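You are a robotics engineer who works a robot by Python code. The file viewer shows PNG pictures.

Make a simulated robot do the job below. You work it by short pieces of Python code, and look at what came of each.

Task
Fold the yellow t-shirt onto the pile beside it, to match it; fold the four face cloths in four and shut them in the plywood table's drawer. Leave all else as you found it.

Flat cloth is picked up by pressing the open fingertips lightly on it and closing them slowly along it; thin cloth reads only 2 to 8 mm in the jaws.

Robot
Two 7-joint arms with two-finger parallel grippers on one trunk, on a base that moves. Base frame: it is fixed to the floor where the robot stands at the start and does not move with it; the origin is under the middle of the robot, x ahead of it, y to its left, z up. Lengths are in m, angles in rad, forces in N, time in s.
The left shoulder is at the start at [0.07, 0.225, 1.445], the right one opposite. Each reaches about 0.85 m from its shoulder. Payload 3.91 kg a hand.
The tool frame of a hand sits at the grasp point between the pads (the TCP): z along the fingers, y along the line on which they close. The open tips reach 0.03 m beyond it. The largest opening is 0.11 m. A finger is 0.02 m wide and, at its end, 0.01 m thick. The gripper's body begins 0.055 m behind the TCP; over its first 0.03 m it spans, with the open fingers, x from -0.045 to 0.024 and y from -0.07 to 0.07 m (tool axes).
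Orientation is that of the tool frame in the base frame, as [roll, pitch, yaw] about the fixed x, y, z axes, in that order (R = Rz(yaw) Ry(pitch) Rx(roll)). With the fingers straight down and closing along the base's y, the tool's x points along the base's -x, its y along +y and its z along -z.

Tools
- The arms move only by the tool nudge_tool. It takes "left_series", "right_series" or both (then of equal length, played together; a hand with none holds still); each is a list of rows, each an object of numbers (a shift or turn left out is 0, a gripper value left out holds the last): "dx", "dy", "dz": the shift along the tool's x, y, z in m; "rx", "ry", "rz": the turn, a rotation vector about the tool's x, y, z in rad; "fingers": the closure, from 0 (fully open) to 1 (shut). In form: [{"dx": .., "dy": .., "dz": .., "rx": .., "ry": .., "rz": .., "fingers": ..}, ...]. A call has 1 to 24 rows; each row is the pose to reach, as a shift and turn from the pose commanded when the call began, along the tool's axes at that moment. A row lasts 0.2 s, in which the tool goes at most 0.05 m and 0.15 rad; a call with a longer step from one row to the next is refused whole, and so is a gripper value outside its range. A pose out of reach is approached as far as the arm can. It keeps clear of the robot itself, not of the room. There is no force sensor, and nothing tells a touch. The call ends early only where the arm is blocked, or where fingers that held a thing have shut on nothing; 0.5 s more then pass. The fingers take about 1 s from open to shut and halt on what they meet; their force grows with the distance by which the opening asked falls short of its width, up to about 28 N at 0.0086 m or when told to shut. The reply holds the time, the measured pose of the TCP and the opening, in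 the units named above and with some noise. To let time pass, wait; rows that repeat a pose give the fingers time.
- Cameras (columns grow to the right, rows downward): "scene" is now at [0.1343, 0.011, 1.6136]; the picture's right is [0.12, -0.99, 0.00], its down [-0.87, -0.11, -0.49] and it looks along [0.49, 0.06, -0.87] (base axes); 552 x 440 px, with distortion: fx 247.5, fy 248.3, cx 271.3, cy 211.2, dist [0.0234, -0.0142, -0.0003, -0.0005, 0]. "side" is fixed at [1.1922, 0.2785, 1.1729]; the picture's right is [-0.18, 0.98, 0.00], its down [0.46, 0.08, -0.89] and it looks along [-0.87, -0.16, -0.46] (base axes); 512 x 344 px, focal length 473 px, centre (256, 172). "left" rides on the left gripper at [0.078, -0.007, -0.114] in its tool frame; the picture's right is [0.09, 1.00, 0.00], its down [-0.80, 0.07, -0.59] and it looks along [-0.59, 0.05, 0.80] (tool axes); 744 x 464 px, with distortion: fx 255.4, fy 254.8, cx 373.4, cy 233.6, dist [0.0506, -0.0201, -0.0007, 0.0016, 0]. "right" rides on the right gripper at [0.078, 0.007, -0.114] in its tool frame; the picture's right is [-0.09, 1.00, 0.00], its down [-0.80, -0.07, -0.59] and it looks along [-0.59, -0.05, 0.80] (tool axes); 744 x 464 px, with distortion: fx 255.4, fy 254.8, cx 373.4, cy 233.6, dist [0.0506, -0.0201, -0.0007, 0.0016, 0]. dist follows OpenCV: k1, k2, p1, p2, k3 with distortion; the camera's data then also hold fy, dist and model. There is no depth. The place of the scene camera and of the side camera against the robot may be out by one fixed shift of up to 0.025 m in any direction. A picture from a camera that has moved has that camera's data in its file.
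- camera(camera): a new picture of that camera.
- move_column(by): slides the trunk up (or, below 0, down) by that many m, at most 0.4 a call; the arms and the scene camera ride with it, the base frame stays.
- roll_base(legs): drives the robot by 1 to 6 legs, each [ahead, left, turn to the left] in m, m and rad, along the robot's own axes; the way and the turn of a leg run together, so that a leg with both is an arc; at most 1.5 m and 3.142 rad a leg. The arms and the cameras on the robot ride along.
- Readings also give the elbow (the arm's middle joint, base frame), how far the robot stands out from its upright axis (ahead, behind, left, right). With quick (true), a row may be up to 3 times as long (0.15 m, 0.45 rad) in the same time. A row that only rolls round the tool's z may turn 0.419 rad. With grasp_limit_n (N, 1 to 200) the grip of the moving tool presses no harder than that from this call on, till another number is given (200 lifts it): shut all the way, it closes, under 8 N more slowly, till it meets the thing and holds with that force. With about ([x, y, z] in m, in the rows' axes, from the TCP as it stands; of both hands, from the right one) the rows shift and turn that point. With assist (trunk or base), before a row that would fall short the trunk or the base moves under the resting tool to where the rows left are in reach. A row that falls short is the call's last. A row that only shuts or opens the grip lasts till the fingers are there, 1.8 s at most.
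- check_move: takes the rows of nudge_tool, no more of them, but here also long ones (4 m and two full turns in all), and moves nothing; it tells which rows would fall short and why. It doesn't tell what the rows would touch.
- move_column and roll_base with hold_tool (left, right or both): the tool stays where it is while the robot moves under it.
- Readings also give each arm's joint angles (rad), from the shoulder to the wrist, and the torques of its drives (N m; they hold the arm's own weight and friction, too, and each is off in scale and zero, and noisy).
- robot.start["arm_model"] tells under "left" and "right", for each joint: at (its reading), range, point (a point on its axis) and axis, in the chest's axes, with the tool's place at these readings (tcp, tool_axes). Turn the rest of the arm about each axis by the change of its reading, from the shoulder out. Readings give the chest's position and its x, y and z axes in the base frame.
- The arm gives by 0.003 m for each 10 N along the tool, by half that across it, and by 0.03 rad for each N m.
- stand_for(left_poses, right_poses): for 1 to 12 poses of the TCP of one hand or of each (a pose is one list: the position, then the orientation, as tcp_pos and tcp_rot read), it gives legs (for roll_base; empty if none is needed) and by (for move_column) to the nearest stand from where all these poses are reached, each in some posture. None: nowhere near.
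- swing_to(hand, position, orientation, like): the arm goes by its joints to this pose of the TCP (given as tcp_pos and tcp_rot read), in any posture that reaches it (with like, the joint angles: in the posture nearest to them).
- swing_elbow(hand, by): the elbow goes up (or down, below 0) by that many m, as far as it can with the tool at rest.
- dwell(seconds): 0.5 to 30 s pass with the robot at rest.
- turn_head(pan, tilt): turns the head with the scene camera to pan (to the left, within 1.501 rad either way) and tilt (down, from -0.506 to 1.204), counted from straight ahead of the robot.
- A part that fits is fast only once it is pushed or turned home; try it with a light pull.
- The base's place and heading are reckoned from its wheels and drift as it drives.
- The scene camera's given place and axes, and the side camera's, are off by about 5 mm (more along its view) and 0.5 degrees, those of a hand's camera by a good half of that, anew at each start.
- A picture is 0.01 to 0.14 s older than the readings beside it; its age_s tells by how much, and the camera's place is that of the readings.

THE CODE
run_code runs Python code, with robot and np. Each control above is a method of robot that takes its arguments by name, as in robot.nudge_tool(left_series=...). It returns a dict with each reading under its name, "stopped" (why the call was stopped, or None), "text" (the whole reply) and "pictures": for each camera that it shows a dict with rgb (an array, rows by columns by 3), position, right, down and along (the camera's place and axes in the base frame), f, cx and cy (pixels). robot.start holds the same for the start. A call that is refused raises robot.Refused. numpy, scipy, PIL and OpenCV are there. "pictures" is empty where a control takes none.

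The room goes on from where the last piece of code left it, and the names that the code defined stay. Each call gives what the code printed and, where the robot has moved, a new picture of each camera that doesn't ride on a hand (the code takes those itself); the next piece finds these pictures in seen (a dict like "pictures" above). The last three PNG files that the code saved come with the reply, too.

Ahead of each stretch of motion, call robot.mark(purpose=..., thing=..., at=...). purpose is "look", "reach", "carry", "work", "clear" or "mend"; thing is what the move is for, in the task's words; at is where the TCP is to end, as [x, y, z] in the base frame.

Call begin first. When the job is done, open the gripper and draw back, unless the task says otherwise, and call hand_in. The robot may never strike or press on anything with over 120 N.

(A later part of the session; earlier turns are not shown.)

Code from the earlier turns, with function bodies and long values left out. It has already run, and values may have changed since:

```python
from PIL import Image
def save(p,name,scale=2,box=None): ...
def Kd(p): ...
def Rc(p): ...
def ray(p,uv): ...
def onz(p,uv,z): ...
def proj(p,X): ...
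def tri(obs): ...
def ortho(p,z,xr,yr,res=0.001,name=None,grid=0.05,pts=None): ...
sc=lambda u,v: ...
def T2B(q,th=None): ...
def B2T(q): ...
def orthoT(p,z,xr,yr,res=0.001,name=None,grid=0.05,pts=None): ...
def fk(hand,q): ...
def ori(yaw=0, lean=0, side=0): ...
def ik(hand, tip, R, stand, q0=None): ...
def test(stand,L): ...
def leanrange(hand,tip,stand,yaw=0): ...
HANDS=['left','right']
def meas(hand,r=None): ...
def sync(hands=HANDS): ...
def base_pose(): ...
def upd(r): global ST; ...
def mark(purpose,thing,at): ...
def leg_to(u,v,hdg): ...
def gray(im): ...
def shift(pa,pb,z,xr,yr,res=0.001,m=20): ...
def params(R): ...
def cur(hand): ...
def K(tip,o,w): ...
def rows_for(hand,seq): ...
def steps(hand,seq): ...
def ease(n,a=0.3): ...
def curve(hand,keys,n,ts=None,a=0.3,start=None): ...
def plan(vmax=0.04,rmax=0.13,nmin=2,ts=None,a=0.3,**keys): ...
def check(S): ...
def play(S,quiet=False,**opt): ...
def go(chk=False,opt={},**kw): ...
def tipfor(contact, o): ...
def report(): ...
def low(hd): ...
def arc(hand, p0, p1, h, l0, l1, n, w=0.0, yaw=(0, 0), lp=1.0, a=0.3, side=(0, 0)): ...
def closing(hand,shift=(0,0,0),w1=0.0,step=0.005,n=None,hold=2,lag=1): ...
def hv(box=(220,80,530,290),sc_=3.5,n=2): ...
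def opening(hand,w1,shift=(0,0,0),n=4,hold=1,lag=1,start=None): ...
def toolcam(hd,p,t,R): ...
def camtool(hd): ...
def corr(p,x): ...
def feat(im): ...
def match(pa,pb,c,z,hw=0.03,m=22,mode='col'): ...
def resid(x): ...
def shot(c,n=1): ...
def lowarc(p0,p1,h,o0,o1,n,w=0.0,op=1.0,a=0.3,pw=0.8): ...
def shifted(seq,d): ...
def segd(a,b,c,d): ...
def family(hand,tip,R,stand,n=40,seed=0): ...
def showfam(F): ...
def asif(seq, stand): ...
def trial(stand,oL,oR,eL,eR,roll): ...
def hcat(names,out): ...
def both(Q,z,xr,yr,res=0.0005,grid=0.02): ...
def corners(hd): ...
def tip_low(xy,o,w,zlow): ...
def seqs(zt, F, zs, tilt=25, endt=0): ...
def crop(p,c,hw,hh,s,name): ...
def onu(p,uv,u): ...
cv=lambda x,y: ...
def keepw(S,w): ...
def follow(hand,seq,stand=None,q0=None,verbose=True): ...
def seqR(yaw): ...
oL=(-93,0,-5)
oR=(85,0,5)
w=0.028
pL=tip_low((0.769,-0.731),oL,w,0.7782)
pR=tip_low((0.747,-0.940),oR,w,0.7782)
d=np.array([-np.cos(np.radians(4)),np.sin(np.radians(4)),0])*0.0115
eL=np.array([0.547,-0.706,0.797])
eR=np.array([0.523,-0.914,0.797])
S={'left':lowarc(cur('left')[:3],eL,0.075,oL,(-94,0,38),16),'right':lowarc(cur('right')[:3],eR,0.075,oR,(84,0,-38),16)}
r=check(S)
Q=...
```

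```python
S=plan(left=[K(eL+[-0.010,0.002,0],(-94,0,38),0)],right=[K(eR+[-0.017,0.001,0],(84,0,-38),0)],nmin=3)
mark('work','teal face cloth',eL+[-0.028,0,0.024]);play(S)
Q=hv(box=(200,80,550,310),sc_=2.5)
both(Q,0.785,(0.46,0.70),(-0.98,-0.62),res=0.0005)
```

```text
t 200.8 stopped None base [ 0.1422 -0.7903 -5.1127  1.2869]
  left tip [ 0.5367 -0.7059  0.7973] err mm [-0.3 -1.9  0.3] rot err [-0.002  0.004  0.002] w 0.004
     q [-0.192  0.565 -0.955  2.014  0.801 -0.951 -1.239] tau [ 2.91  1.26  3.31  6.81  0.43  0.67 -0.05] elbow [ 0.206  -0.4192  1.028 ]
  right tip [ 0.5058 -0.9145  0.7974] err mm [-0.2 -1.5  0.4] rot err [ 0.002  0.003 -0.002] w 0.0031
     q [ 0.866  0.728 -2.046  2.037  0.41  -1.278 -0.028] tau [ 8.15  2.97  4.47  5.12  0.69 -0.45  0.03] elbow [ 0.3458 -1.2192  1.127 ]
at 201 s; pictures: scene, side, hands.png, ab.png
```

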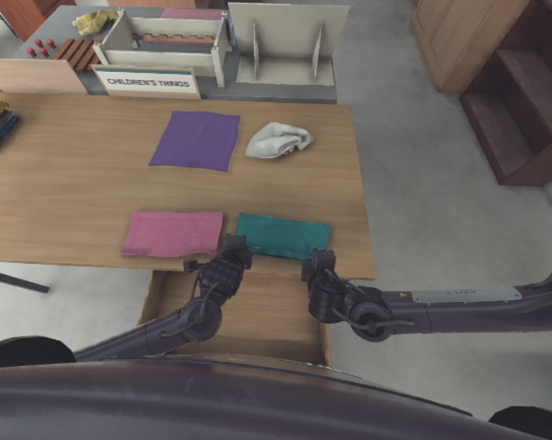

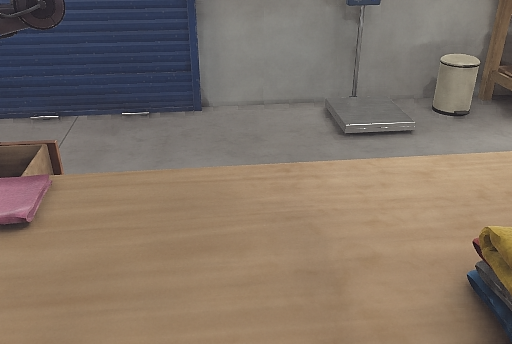

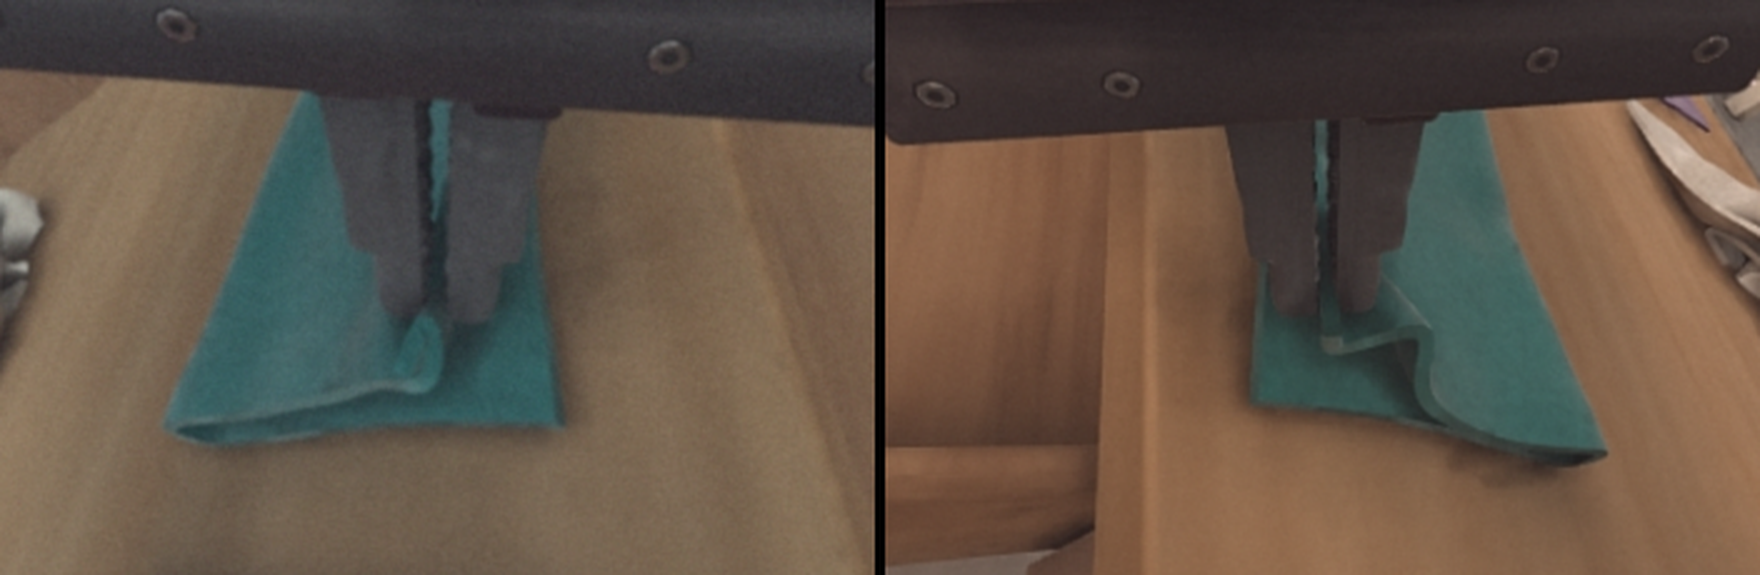

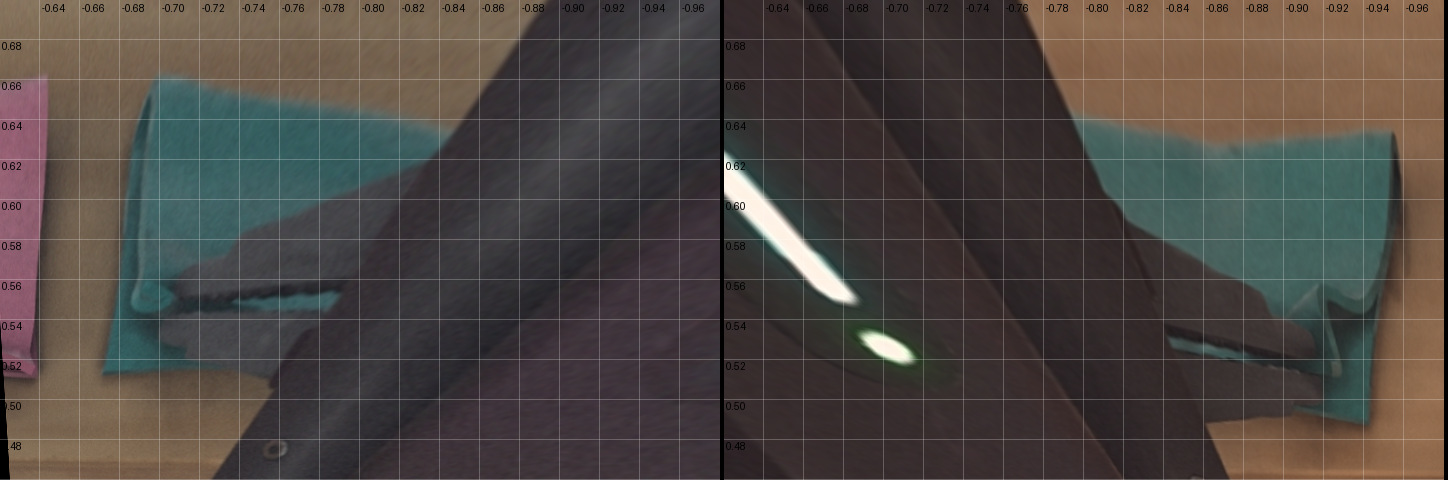

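```python
mark('clear','teal face cloth',eL+[-0.03,0,0.028])
S={hd:opening(hd,0.02,shift=(-0.004,0,0.004),n=3,hold=1,lag=1) for hd in HANDS}
play(S)
Q=hv(box=(200,80,550,310),sc_=2.5)
```

```text
t 202.5 stopped None base [ 0.1422 -0.7903 -5.1127  1.2869]
  left tip [ 0.5324 -0.705   0.8016] err mm [-0.6 -1.   0.6] rot err [-0.002 -0.003  0.002] w 0.0202
     q [-0.195  0.574 -0.972  2.032  0.841 -0.946 -1.264] tau [ 2.99  0.8   2.1   7.29  0.21  0.76 -0.07] elbow [ 0.2053 -0.418   1.029 ]
  right tip [ 0.5019 -0.9154  0.8012] err mm [-0.1 -2.4  0.2] rot err [ 0.004 -0.002 -0.004] w 0.0202
     q [ 0.901  0.723 -2.096  2.053  0.449 -1.29  -0.028] tau [ 8.45  1.67  4.53  5.6   0.61 -0.01  0.12] elbow [ 0.3512 -1.2187  1.132 ]
at 202 s; pictures: scene, side, hands.png
```

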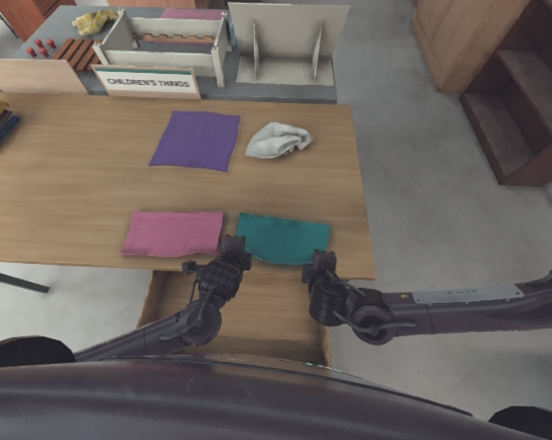

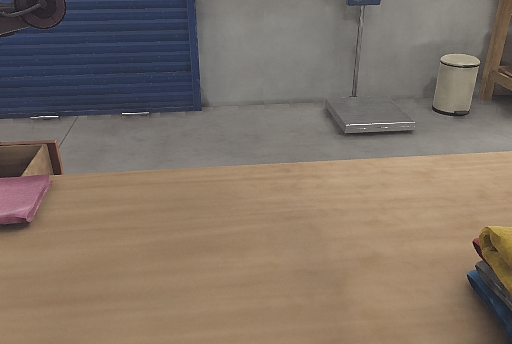

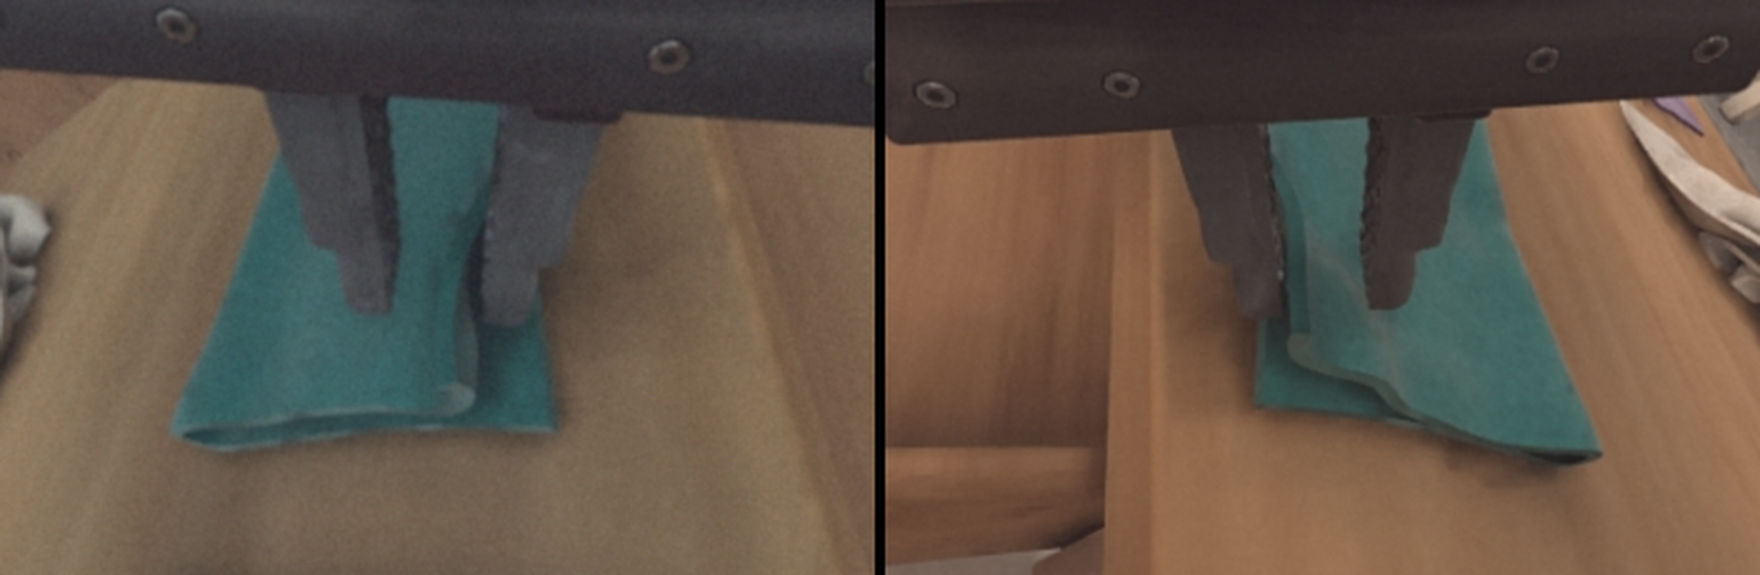

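```python
def seqT(yaw=-5):
    return [K((0.56,-0.75,0.90),(45,0,-10),0.025),K((0.58,-0.69,0.825),(yaw,0,-8),0.036),K((0.58,-0.69,0.781),(yaw,0,-8),0.036),K((0.57,-0.80,0.87),(yaw,0,15),0.0),K((0.555,-0.92,0.803),(yaw,0,38),0.0),K((0.56,-0.93,0.781),(yaw,0,10),0.04),K((0.56,-0.88,0.95),(0,0,0),0.0),K((0.375,-0.74,0.95),(0,0,0),0.0),K((0.375,-0.73,0.79),(0,0,0),0.0),K((0.375,-0.80,0.72),(0,0,10),0.0),K((0.375,-0.85,0.665),(0,0,15),0.0)]
for z in [1.36,1.40,1.44]:
    print(z);follow('right',seqT(),[0.145,-0.655,0,z])
p=shot('scene',3);save(p,'scene.png',4,(120,230,380,380))
```

```text
1.36
[  0.56  -0.75   0.9   45.     0.   -10.  ] e 0.000 a 0.00 [ 0.16  0.28 -0.83  1.81  0.7  -1.77 -0.66] elb [ 0.27 -0.95  1.07] cf 0.071
[ 0.58  -0.69   0.825 -5.     0.    -8.   ] e 0.000 a 0.00 [ 0.27 -0.07 -0.8   1.26  0.98 -1.64 -0.1 ] elb [ 0.3  -0.84  1.08] cf 0.066
[ 0.58  -0.69   0.781 -5.     0.    -8.   ] e 0.000 a 0.00 [ 0.22 -0.17 -0.66  1.12  0.86 -1.45 -0.08] elb [ 0.29 -0.82  1.08] cf 0.079
[ 0.57 -0.8   0.87 -5.    0.   15.  ] e 0.000 a 0.00 [-0.04 -0.17 -0.09  1.73  0.75 -1.7  -0.58] elb [ 0.22 -0.83  1.06] cf 0.071
[ 0.555 -0.92   0.803 -5.     0.    38.   ] e 0.000 a 0.00 [ 0.29 -0.28  0.86  1.35  0.54 -1.79 -1.19] elb [ 0.31 -0.81  1.08] cf 0.100
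[ 0.56  -0.93   0.781 -5.     0.    10.   ] e 0.000 a 0.00 [ 0.07 -0.23  0.36  1.46  0.77 -1.47 -1.02] elb [ 0.25 -0.82  1.07] cf 0.107
[ 0.56 -0.88  0.95  0.    0.    0.  ] e 0.000 a 0.00 [-0.03  0.17 -0.19  1.98  0.45 -1.96 -0.23] elb [ 0.22 -0.93  1.06] cf 0.039
[ 0.375 -0.74   0.95   0.     0.     0.   ] e 0.000 a 0.00 [-0.27  0.49 -0.85  2.38  0.38 -1.85  0.58] elb [ 0.15 -1.01  1.09] cf 0.065
[ 0.375 -0.73   0.79   0.     0.     0.   ] e 0.000 a 0.00 [-0.41  0.32 -0.72  1.91  0.28 -1.4   0.5 ] elb [ 0.11 -0.96  1.09] cf 0.091
[ 0.375 -0.8    0.72   0.     0.    10.   ] e 0.000 a 0.00 [-0.59  0.04 -0.07  1.74 -0.38 -1.1   0.42] elb [ 0.06 -0.89  1.1 ] cf 0.109
[ 0.375 -0.85   0.665  0.     0.    15.   ] e 0.000 a 0.00 [-0.48  0.04  0.16  1.46 -0.64 -0.93  0.4 ] elb [ 0.09 -0.89  1.08] cf 0.119
1.4
[  0.56  -0.75   0.9   45.     0.   -10.  ] e 0.000 a 0.00 [ 0.07  0.22 -0.73  1.73  0.51 -1.64 -0.56] elb [ 0.25 -0.93  1.11] cf 0.079
[ 0.58  -0.69   0.825 -5.     0.    -8.   ] e 0.000 a 0.00 [ 0.22 -0.14 -0.68  1.15  0.79 -1.48 -0.  ] elb [ 0.29 -0.83  1.12] cf 0.077
[ 0.58  -0.69   0.781 -5.     0.    -8.   ] e 0.000 a 0.00 [ 0.22 -0.21 -0.57  0.98  0.68 -1.31  0.04] elb [ 0.29 -0.81  1.12] cf 0.089
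[ 0.57 -0.8   0.87 -5.    0.   15.  ] e 0.000 a 0.00 [-0.06 -0.27  0.06  1.65  0.47 -1.57 -0.45] elb [ 0.21 -0.8   1.11] cf 0.078
[ 0.555 -0.92   0.803 -5.     0.    38.   ] e 0.000 a 0.00 [ 0.34 -0.28  1.02  1.22  0.2  -1.67 -0.99] elb [ 0.32 -0.82  1.13] cf 0.095
[ 0.56  -0.93   0.781 -5.     0.    10.   ] e 0.000 a 0.00 [ 0.09 -0.25  0.46  1.35  0.49 -1.36 -0.83] elb [ 0.25 -0.82  1.11] cf 0.105
[ 0.56 -0.88  0.95  0.    0.    0.  ] e 0.000 a 0.00 [-0.07  0.14 -0.18  1.9   0.48 -1.84 -0.28] elb [ 0.21 -0.92  1.1 ] cf 0.051
[ 0.375 -0.74   0.95   0.     0.     0.   ] e 0.000 a 0.00 [-0.29  0.5  -0.88  2.28  0.49 -1.74  0.48] elb [ 0.15 -1.01  1.14] cf 0.068
[ 0.375 -0.73   0.79   0.     0.     0.   ] e 0.000 a 0.00 [-0.41  0.25 -0.68  1.78  0.28 -1.29  0.44] elb [ 0.11 -0.94  1.12] cf 0.096
[ 0.375 -0.8    0.72   0.     0.    10.   ] e 0.000 a 0.00 [-0.52  0.08 -0.12  1.58 -0.35 -1.    0.44] elb [ 0.08 -0.9   1.13] cf 0.116
[ 0.375 -0.85   0.665  0.     0.    15.   ] e 0.000 a 0.00 [-0.4   0.1   0.06  1.27 -0.57 -0.81  0.41] elb [ 0.12 -0.91  1.12] cf 0.127
1.44
[  0.56  -0.75   0.9   45.     0.   -10.  ] e 0.000 a 0.00 [ 0.02  0.18 -0.67  1.63  0.32 -1.52 -0.43] elb [ 0.23 -0.92  1.14] cf 0.082
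[ 0.58  -0.69   0.825 -5.     0.    -8.   ] e 0.000 a 0.00 [ 0.21 -0.17 -0.6   1.02  0.6  -1.35  0.13] elb [ 0.29 -0.82  1.16] cf 0.087
[ 0.58  -0.69   0.781 -5.     0.    -8.   ] e 0.000 a 0.00 [ 0.26 -0.23 -0.51  0.8   0.49 -1.18  0.19] elb [ 0.3  -0.8   1.16] cf 0.100
[ 0.57 -0.8   0.87 -5.    0.   15.  ] e 0.000 a 0.00 [-0.06 -0.29  0.16  1.54  0.18 -1.46 -0.28] elb [ 0.21 -0.8   1.15] cf 0.081
[ 0.555 -0.92   0.803 -5.     0.    38.   ] e 0.000 a 0.00 [ 0.35 -0.2   1.11  1.03 -0.13 -1.55 -0.75] elb [ 0.32 -0.84  1.16] cf 0.091
[ 0.56  -0.93   0.781 -5.     0.    10.   ] e 0.000 a 0.00 [ 0.1  -0.2   0.5   1.2   0.21 -1.26 -0.6 ] elb [ 0.26 -0.83  1.15] cf 0.103
[ 0.56 -0.88  0.95  0.    0.    0.  ] e 0.000 a 0.00 [-0.1   0.05 -0.09  1.81  0.29 -1.71 -0.19] elb [ 0.2  -0.89  1.14] cf 0.061
[ 0.375 -0.74   0.95   0.     0.     0.   ] e 0.000 a 0.00 [-0.37  0.44 -0.8   2.17  0.42 -1.61  0.46] elb [ 0.12 -0.99  1.18] cf 0.075
[ 0.375 -0.73   0.79   0.     0.     0.   ] e 0.000 a 0.00 [-0.39  0.2  -0.65  1.63  0.22 -1.19  0.47] elb [ 0.11 -0.93  1.16] cf 0.104
[ 0.375 -0.8    0.72   0.     0.    10.   ] e 0.000 a 0.00 [-0.43  0.14 -0.2   1.39 -0.34 -0.88  0.51] elb [ 0.11 -0.92  1.16] cf 0.124
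[ 0.375 -0.85   0.665  0.     0.    15.   ] e 0.000 a 0.00 [-0.28  0.17 -0.07  1.04 -0.52 -0.65  0.45] elb [ 0.15 -0.93  1.15] cf 0.136
at 202 s; pictures: scene.png
```

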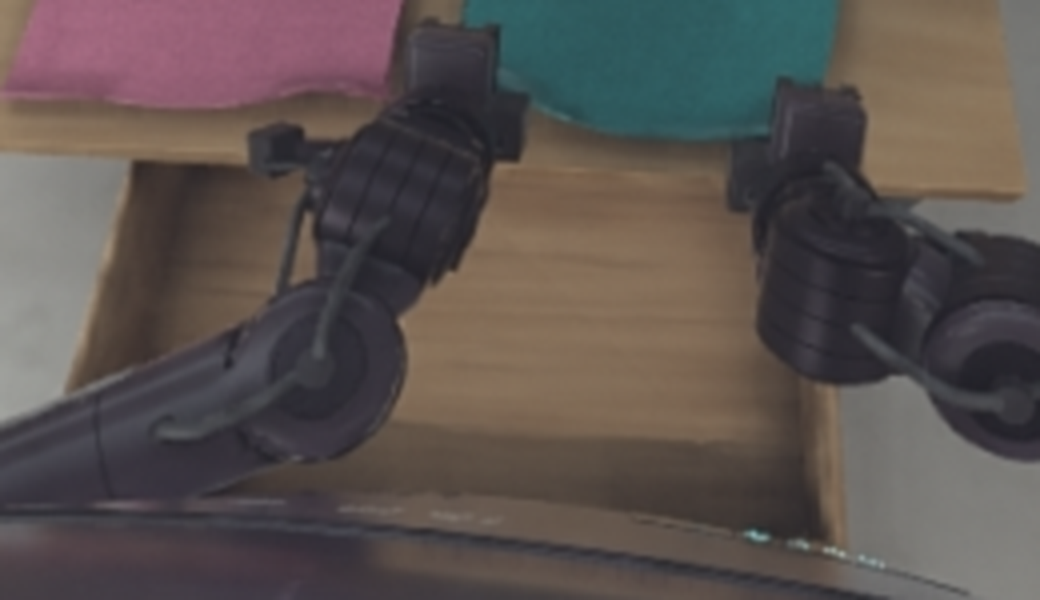

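```python
cL=cur('left');cR=cur('right')
S=plan(left=[K(cL[:3]+[-0.022,0.002,0.004],cL[3:6],0.02),K(cL[:3]+[-0.034,0.003,0.014],cL[3:6],0.02)],right=[K(cR[:3]+[-0.02,0.002,0.004],cR[3:6],0.02),K(cR[:3]+[-0.03,0.003,0.014],cR[3:6],0.02)],nmin=4)
r=check(S)
if 'every row' in r['text']:
    mark('clear','teal face cloth',cL[:3]+[-0.05,0,0.18]);play(S,quiet=True)
    Q=hv(box=(200,80,550,310),sc_=2.5)
    r=robot.move_column(by=0.14);upd(r);sync()
    mark('reach','teal face cloth',(0.47,-0.78,0.98))
    leg=leg_to(0.143,-0.655,0);print(leg)
    r=robot.roll_base(legs=[leg]);upd(r);sync();report()
    p=shot('scene',3);orthoT(p,0.787,(0.40,1.12),(-1.1,-0.3),0.0007,'o_scene.png',0.05)
    Q={c:shot(c,2) for c in HANDS};both(Q,0.787,(0.40,0.72),(-1.0,-0.32),res=0.0008)
```

```text
check: every row is in reach
[-0.0051889679644987145, 0.1352372291420737, 0.08923399732706999]
t 208.5 stopped None base [ 0.1441 -0.6576  0.3304  1.427 ]
  left tip [ 0.4892 -0.5338  0.9547] err mm [0. 0. 0.] rot err [0. 0. 0.] w 0.0202
     q [-0.239  0.595 -1.058  2.112  1.033 -0.918 -1.398] tau [ 1.71  0.31  1.71  7.53 -0.06  0.72 -0.08] elbow [ 0.1579 -0.2747  1.174 ]
  right tip [ 0.4828 -0.7448  0.9549] err mm [0. 0. 0.] rot err [0. 0. 0.] w 0.0202
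     q [ 1.037  0.644 -2.316  2.129  0.609 -1.381 -0.01 ] tau [ 8.57  1.83  4.26  5.6   0.6  -0.02 -0.01] elbow [ 0.4197 -1.0461  1.289 ]
at 208 s; pictures: scene, side, hands.png, o_scene.png, ab.png
```

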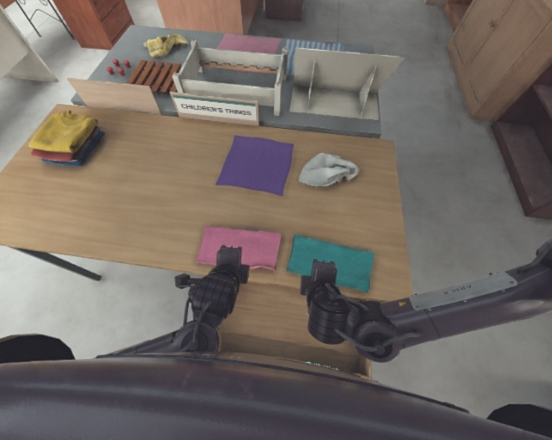

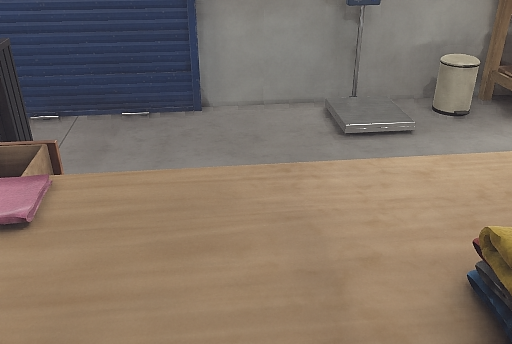

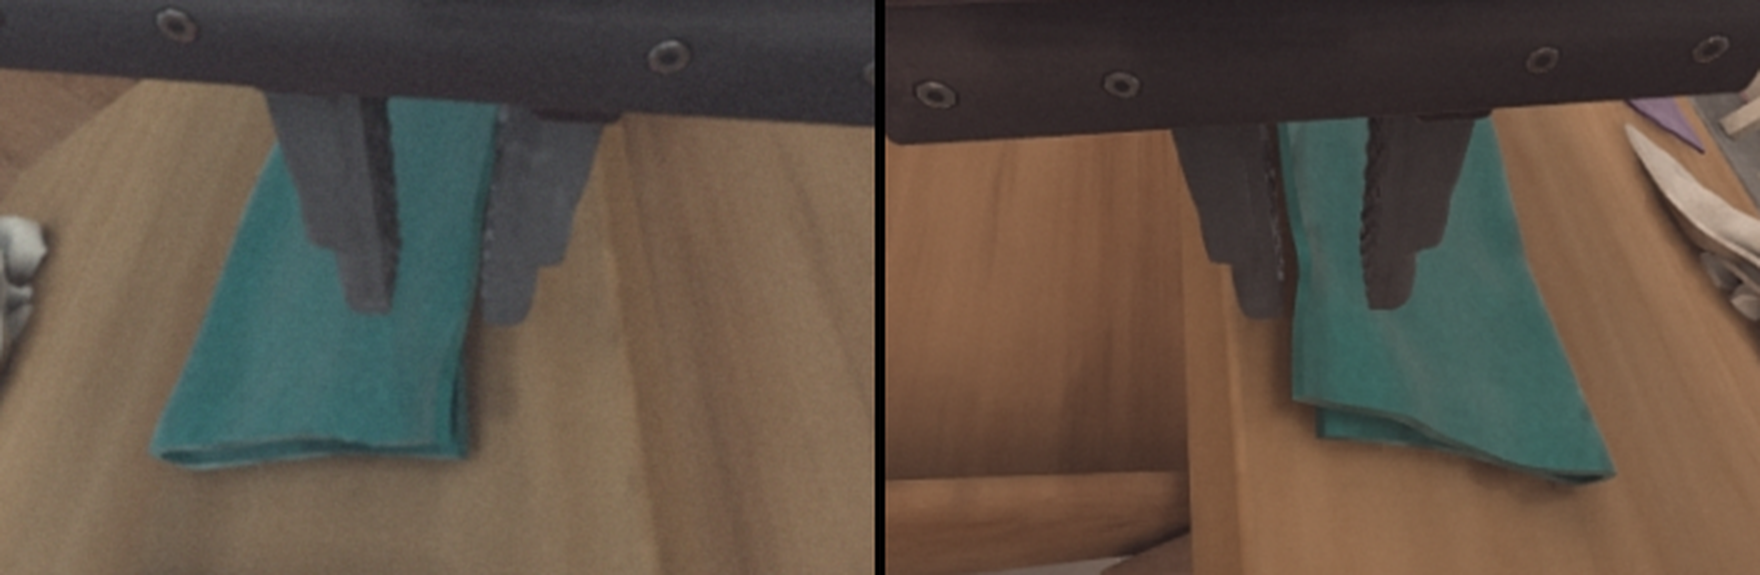

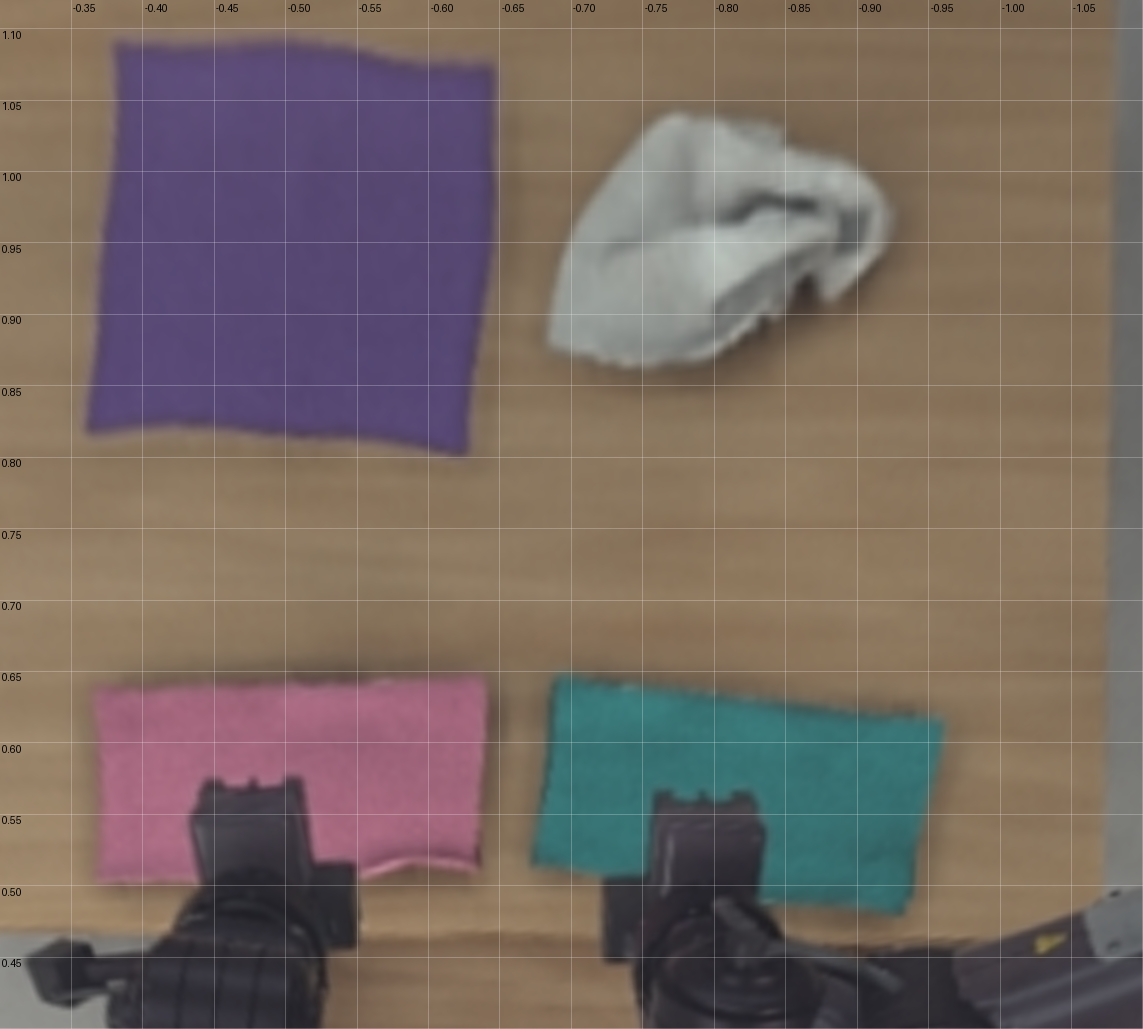

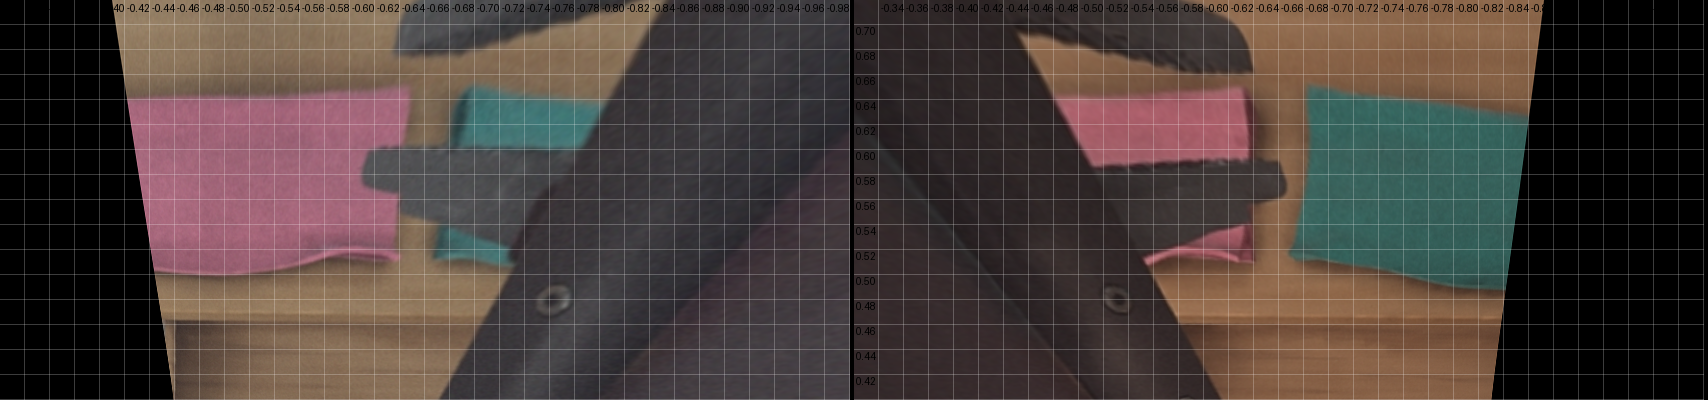

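```python
oP=(-7,0,-8);w=0.036
S=plan(left=[K((0.565,-0.43,0.90),(0,0,5),0.036)],right=[K((0.573,-0.697,0.812),oP,w)],rmax=0.14)
print(len(S['left']));r=check(S)
if 'every row' in r['text']:
    mark('reach','teal face cloth',(0.573,-0.693,0.842));play(S)
    Q=hv(box=(200,80,550,310),sc_=2.5)
    orthoT(Q['right'],0.785,(0.46,0.68),(-0.98,-0.60),0.0004,'o_right.png',0.02)
```

```text
17
check: every row is in reach
t 214.4 stopped None base [ 0.1441 -0.6577  0.3304  1.4267]
  left tip [ 0.565  -0.4319  0.9006] err mm [ 0.  -1.9  0.6] rot err [-0.002  0.004 -0.004] w 0.0351
     q [ 0.031  0.145 -0.387  1.602  1.044 -1.648 -0.665] tau [ 8.81 -0.25  1.35  7.03  0.04  0.07 -0.06] elbow [ 0.238  -0.3921  1.13  ]
  right tip [ 0.5728 -0.6984  0.8121] err mm [-0.2 -1.4  0.1] rot err [-0.002  0.003 -0.   ] w 0.0351
     q [ 0.18  -0.124 -0.607  1.098  0.562 -1.384  0.195] tau [ 9.42 -6.   -0.05  7.83  0.    0.    0.09] elbow [ 0.281  -0.8301  1.138 ]
at 214 s; pictures: scene, side, hands.png, o_right.png
```

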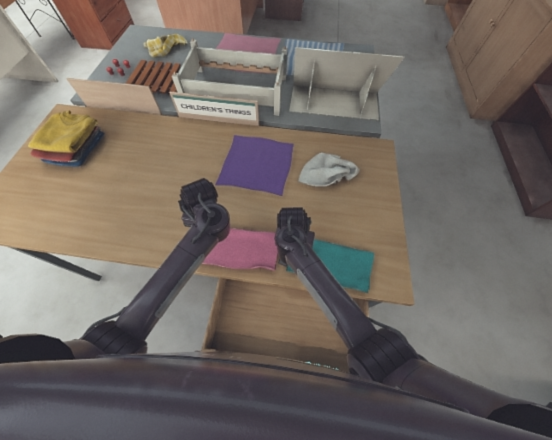

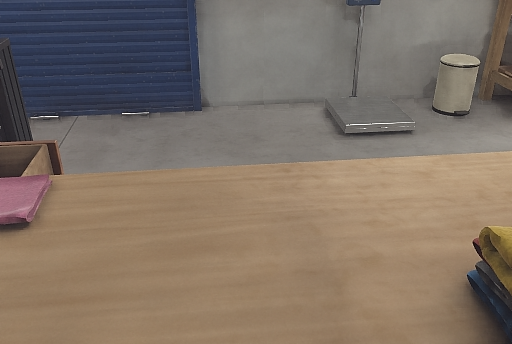

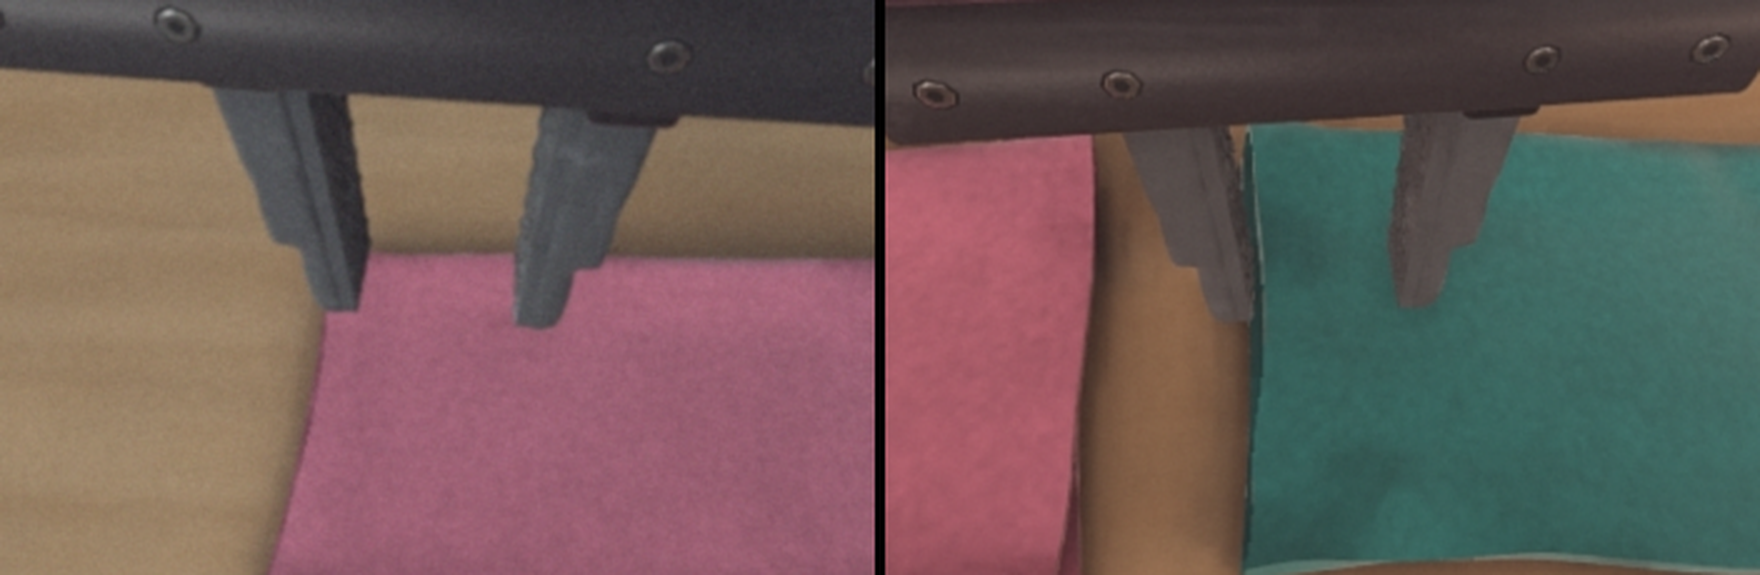

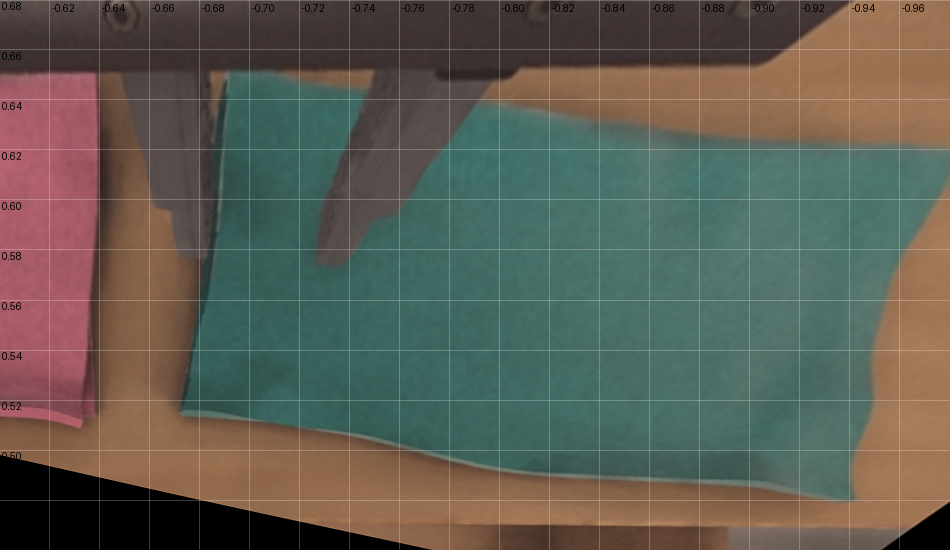

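```python
pR=tip_low((0.573,-0.692),oP,w,0.7782)
S=plan(right=[K(pR+[0,0,0.012],oP,w),K(pR,oP,w)],ts=[0,0.55,1],nmin=4,a=0.4)
mark('reach','teal face cloth',pR+[0,0,0.03]);play(S);print(corners('right'))
def h1(hd,box=(250,100,500,290),s=4,name='hand.png'):
    q=shot(hd,2);I=Image.fromarray(q['rgb']).rotate(180).crop((744-box[2],464-box[3],744-box[0],464-box[1]))
    I.resize((int(I.width*s),int(I.height*s)),Image.LANCZOS).save(name);return q
q=h1('right')
```

```text
t 216.0 stopped None base [ 0.144  -0.6578  0.3304  1.4268]
  left tip [ 0.5643 -0.4321  0.9008] err mm [-0.7 -2.1  0.8] rot err [-0.002  0.002 -0.004] w 0.0351
     q [ 0.031  0.143 -0.386  1.6    1.042 -1.646 -0.665] tau [ 9.07 -0.57  1.34  6.92 -0.15  0.07 -0.04] elbow [ 0.2377 -0.3931  1.13  ]
  right tip [ 0.5722 -0.6933  0.784 ] err mm [-0.8 -1.3  2.2] rot err [0.    0.002 0.002] w 0.0348
     q [ 0.209 -0.126 -0.595  0.984  0.339 -1.307  0.407] tau [ 8.85 -4.94 -0.29  5.9  -0.14  0.41  0.2 ] elbow [ 0.2896 -0.8295  1.141 ]
[np.float64(0.7804), np.float64(0.7864)]
at 216 s; pictures: scene, side, hand.png
```

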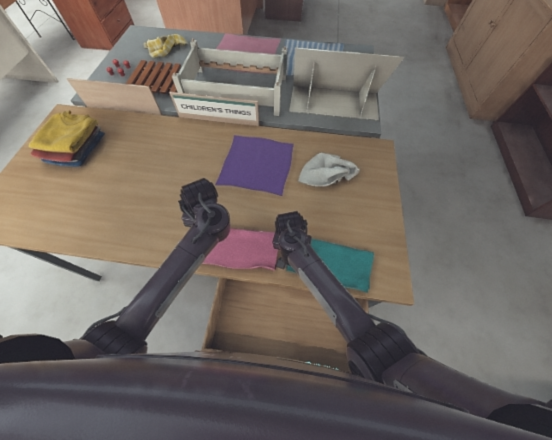

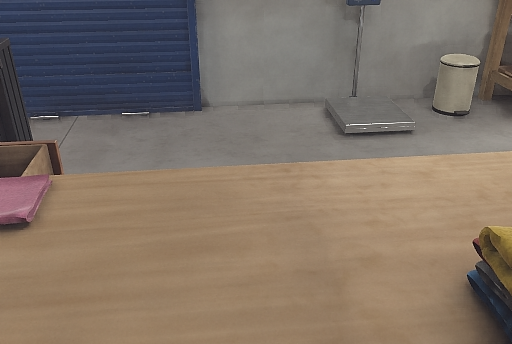

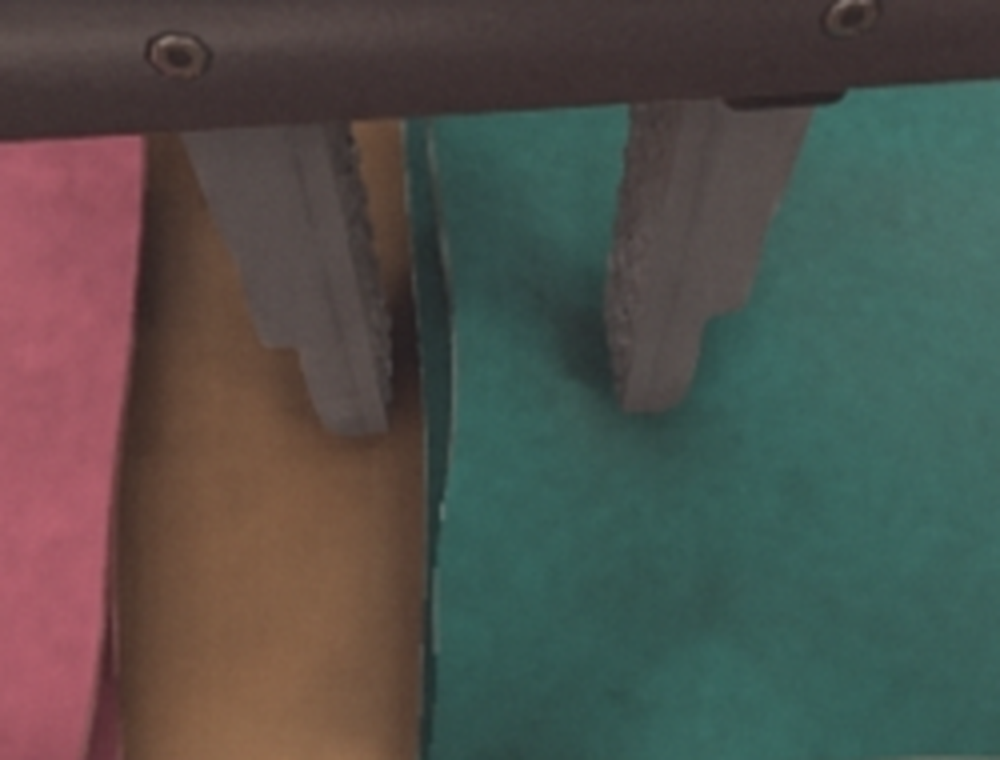

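```python
mark('work','teal face cloth',pR+[0,-0.012,0.03])
d=np.array([-np.sin(np.radians(7)),-np.cos(np.radians(7)),0])*0.013+[0,0,-0.0005]
play({'right':closing('right',shift=d,n=6,lag=1.1)})
q=h1('right')
orthoT(q,0.785,(0.46,0.68),(-0.98,-0.60),0.0004,'o_right.png',0.02)
```

```text
t 218.2 stopped None base [ 0.1441 -0.6577  0.3304  1.4267]
  left tip [ 0.5645 -0.4311  0.8999] err mm [-0.5 -1.1 -0.1] rot err [-0.004  0.003 -0.002] w 0.0351
     q [ 0.031  0.141 -0.384  1.6    1.042 -1.644 -0.667] tau [ 8.62 -0.28  1.49  7.2  -0.05  0.14 -0.08] elbow [ 0.2377 -0.3931  1.13  ]
  right tip [ 0.5731 -0.7032  0.7849] err mm [1.6 1.7 3.6] rot err [ 0.001 -0.007  0.004] w 0.0087
     q [ 0.19  -0.099 -0.586  1.025  0.337 -1.309  0.394] tau [ 7.52 -1.64  0.87  4.89  0.21 -0.04  0.17] elbow [ 0.2842 -0.8373  1.138 ]
at 218 s; pictures: scene, side, hand.png, o_right.png
```

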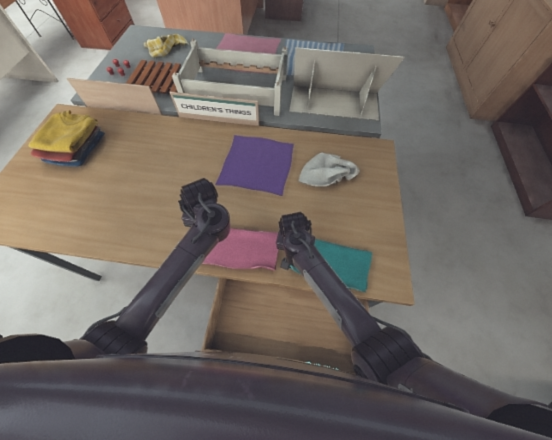

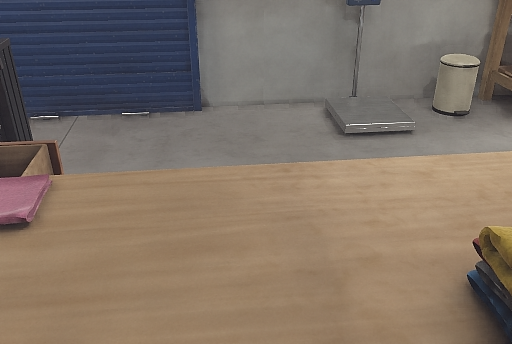

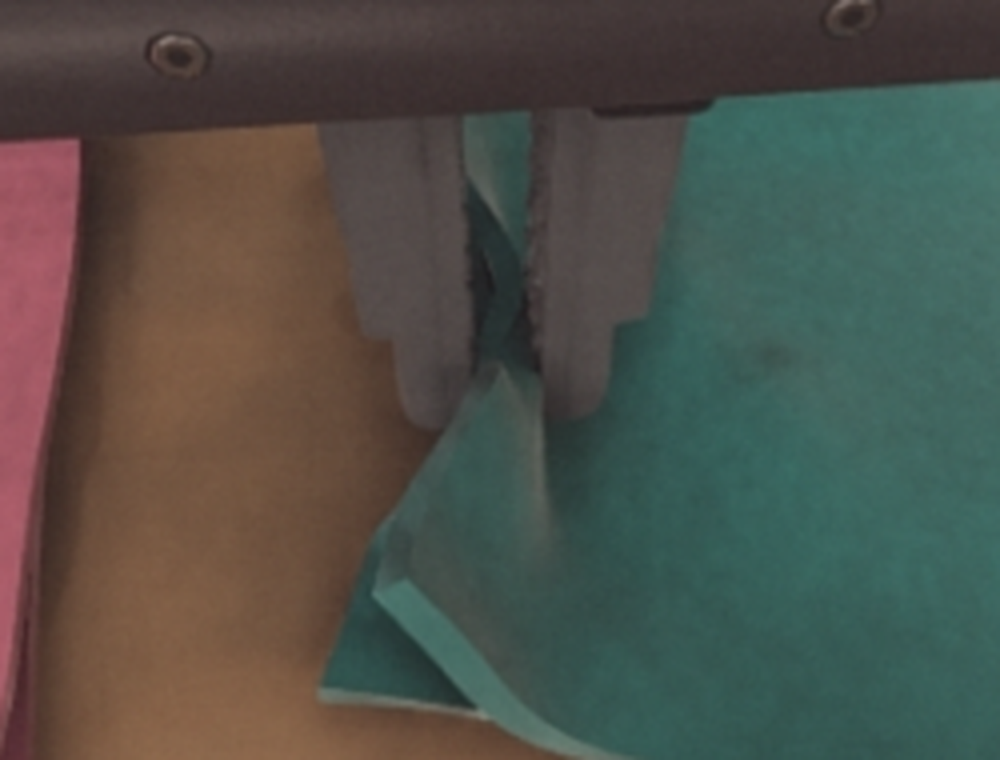

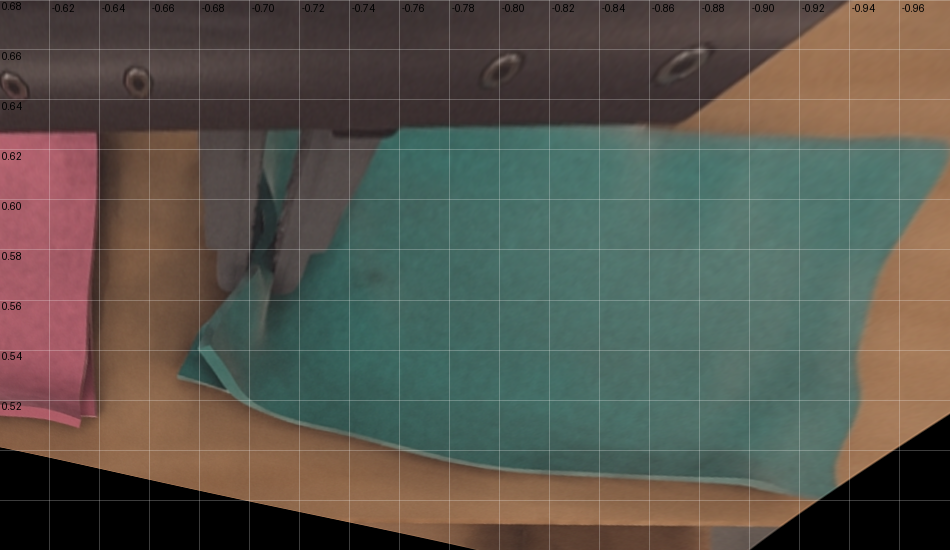

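```python
eR=np.array([0.543,-0.912,0.806])
S={'right':lowarc(cur('right')[:3],eR,0.08,oP,(-7,0,33),16)}
print(steps('right',S['right']));r=check(S)
if 'every row' in r['text']:
    mark('work','teal face cloth',eR+[0,-0.016,0.025]);play(S)
    q=h1('right',box=(200,80,550,330),s=3)
    orthoT(q,0.787,(0.46,0.68),(-1.0,-0.70),0.0004,'o_right.png',0.02)
    p=shot('scene',3);save(p,'scene.png',6,(270,210,420,320))
```

```text
(np.float64(0.020967561542664943), np.float64(0.05793163666605012))
check: every row is in reach
t 223.9 stopped None base [ 0.1441 -0.6577  0.3304  1.427 ]
  left tip [ 0.5647 -0.433   0.9002] err mm [-0.3 -3.   0.2] rot err [ 0.     0.003 -0.004] w 0.0351
     q [ 0.03   0.141 -0.384  1.6    1.042 -1.644 -0.667] tau [ 8.78 -0.58  1.36  6.88 -0.03  0.16 -0.08] elbow [ 0.2377 -0.3931  1.13  ]
  right tip [ 0.5427 -0.9143  0.805 ] err mm [-0.3 -2.3 -1. ] rot err [ 0.002 -0.    -0.003] w 0.0086
     q [ 0.154  0.639 -0.349  1.042 -1.143 -0.169  1.269] tau [ 8.27  7.89  4.48  5.19 -0.43  0.37  0.15] elbow [ 0.268  -1.0515  1.188 ]
at 224 s; pictures: scene, side, hand.png, o_right.png, scene.png
```

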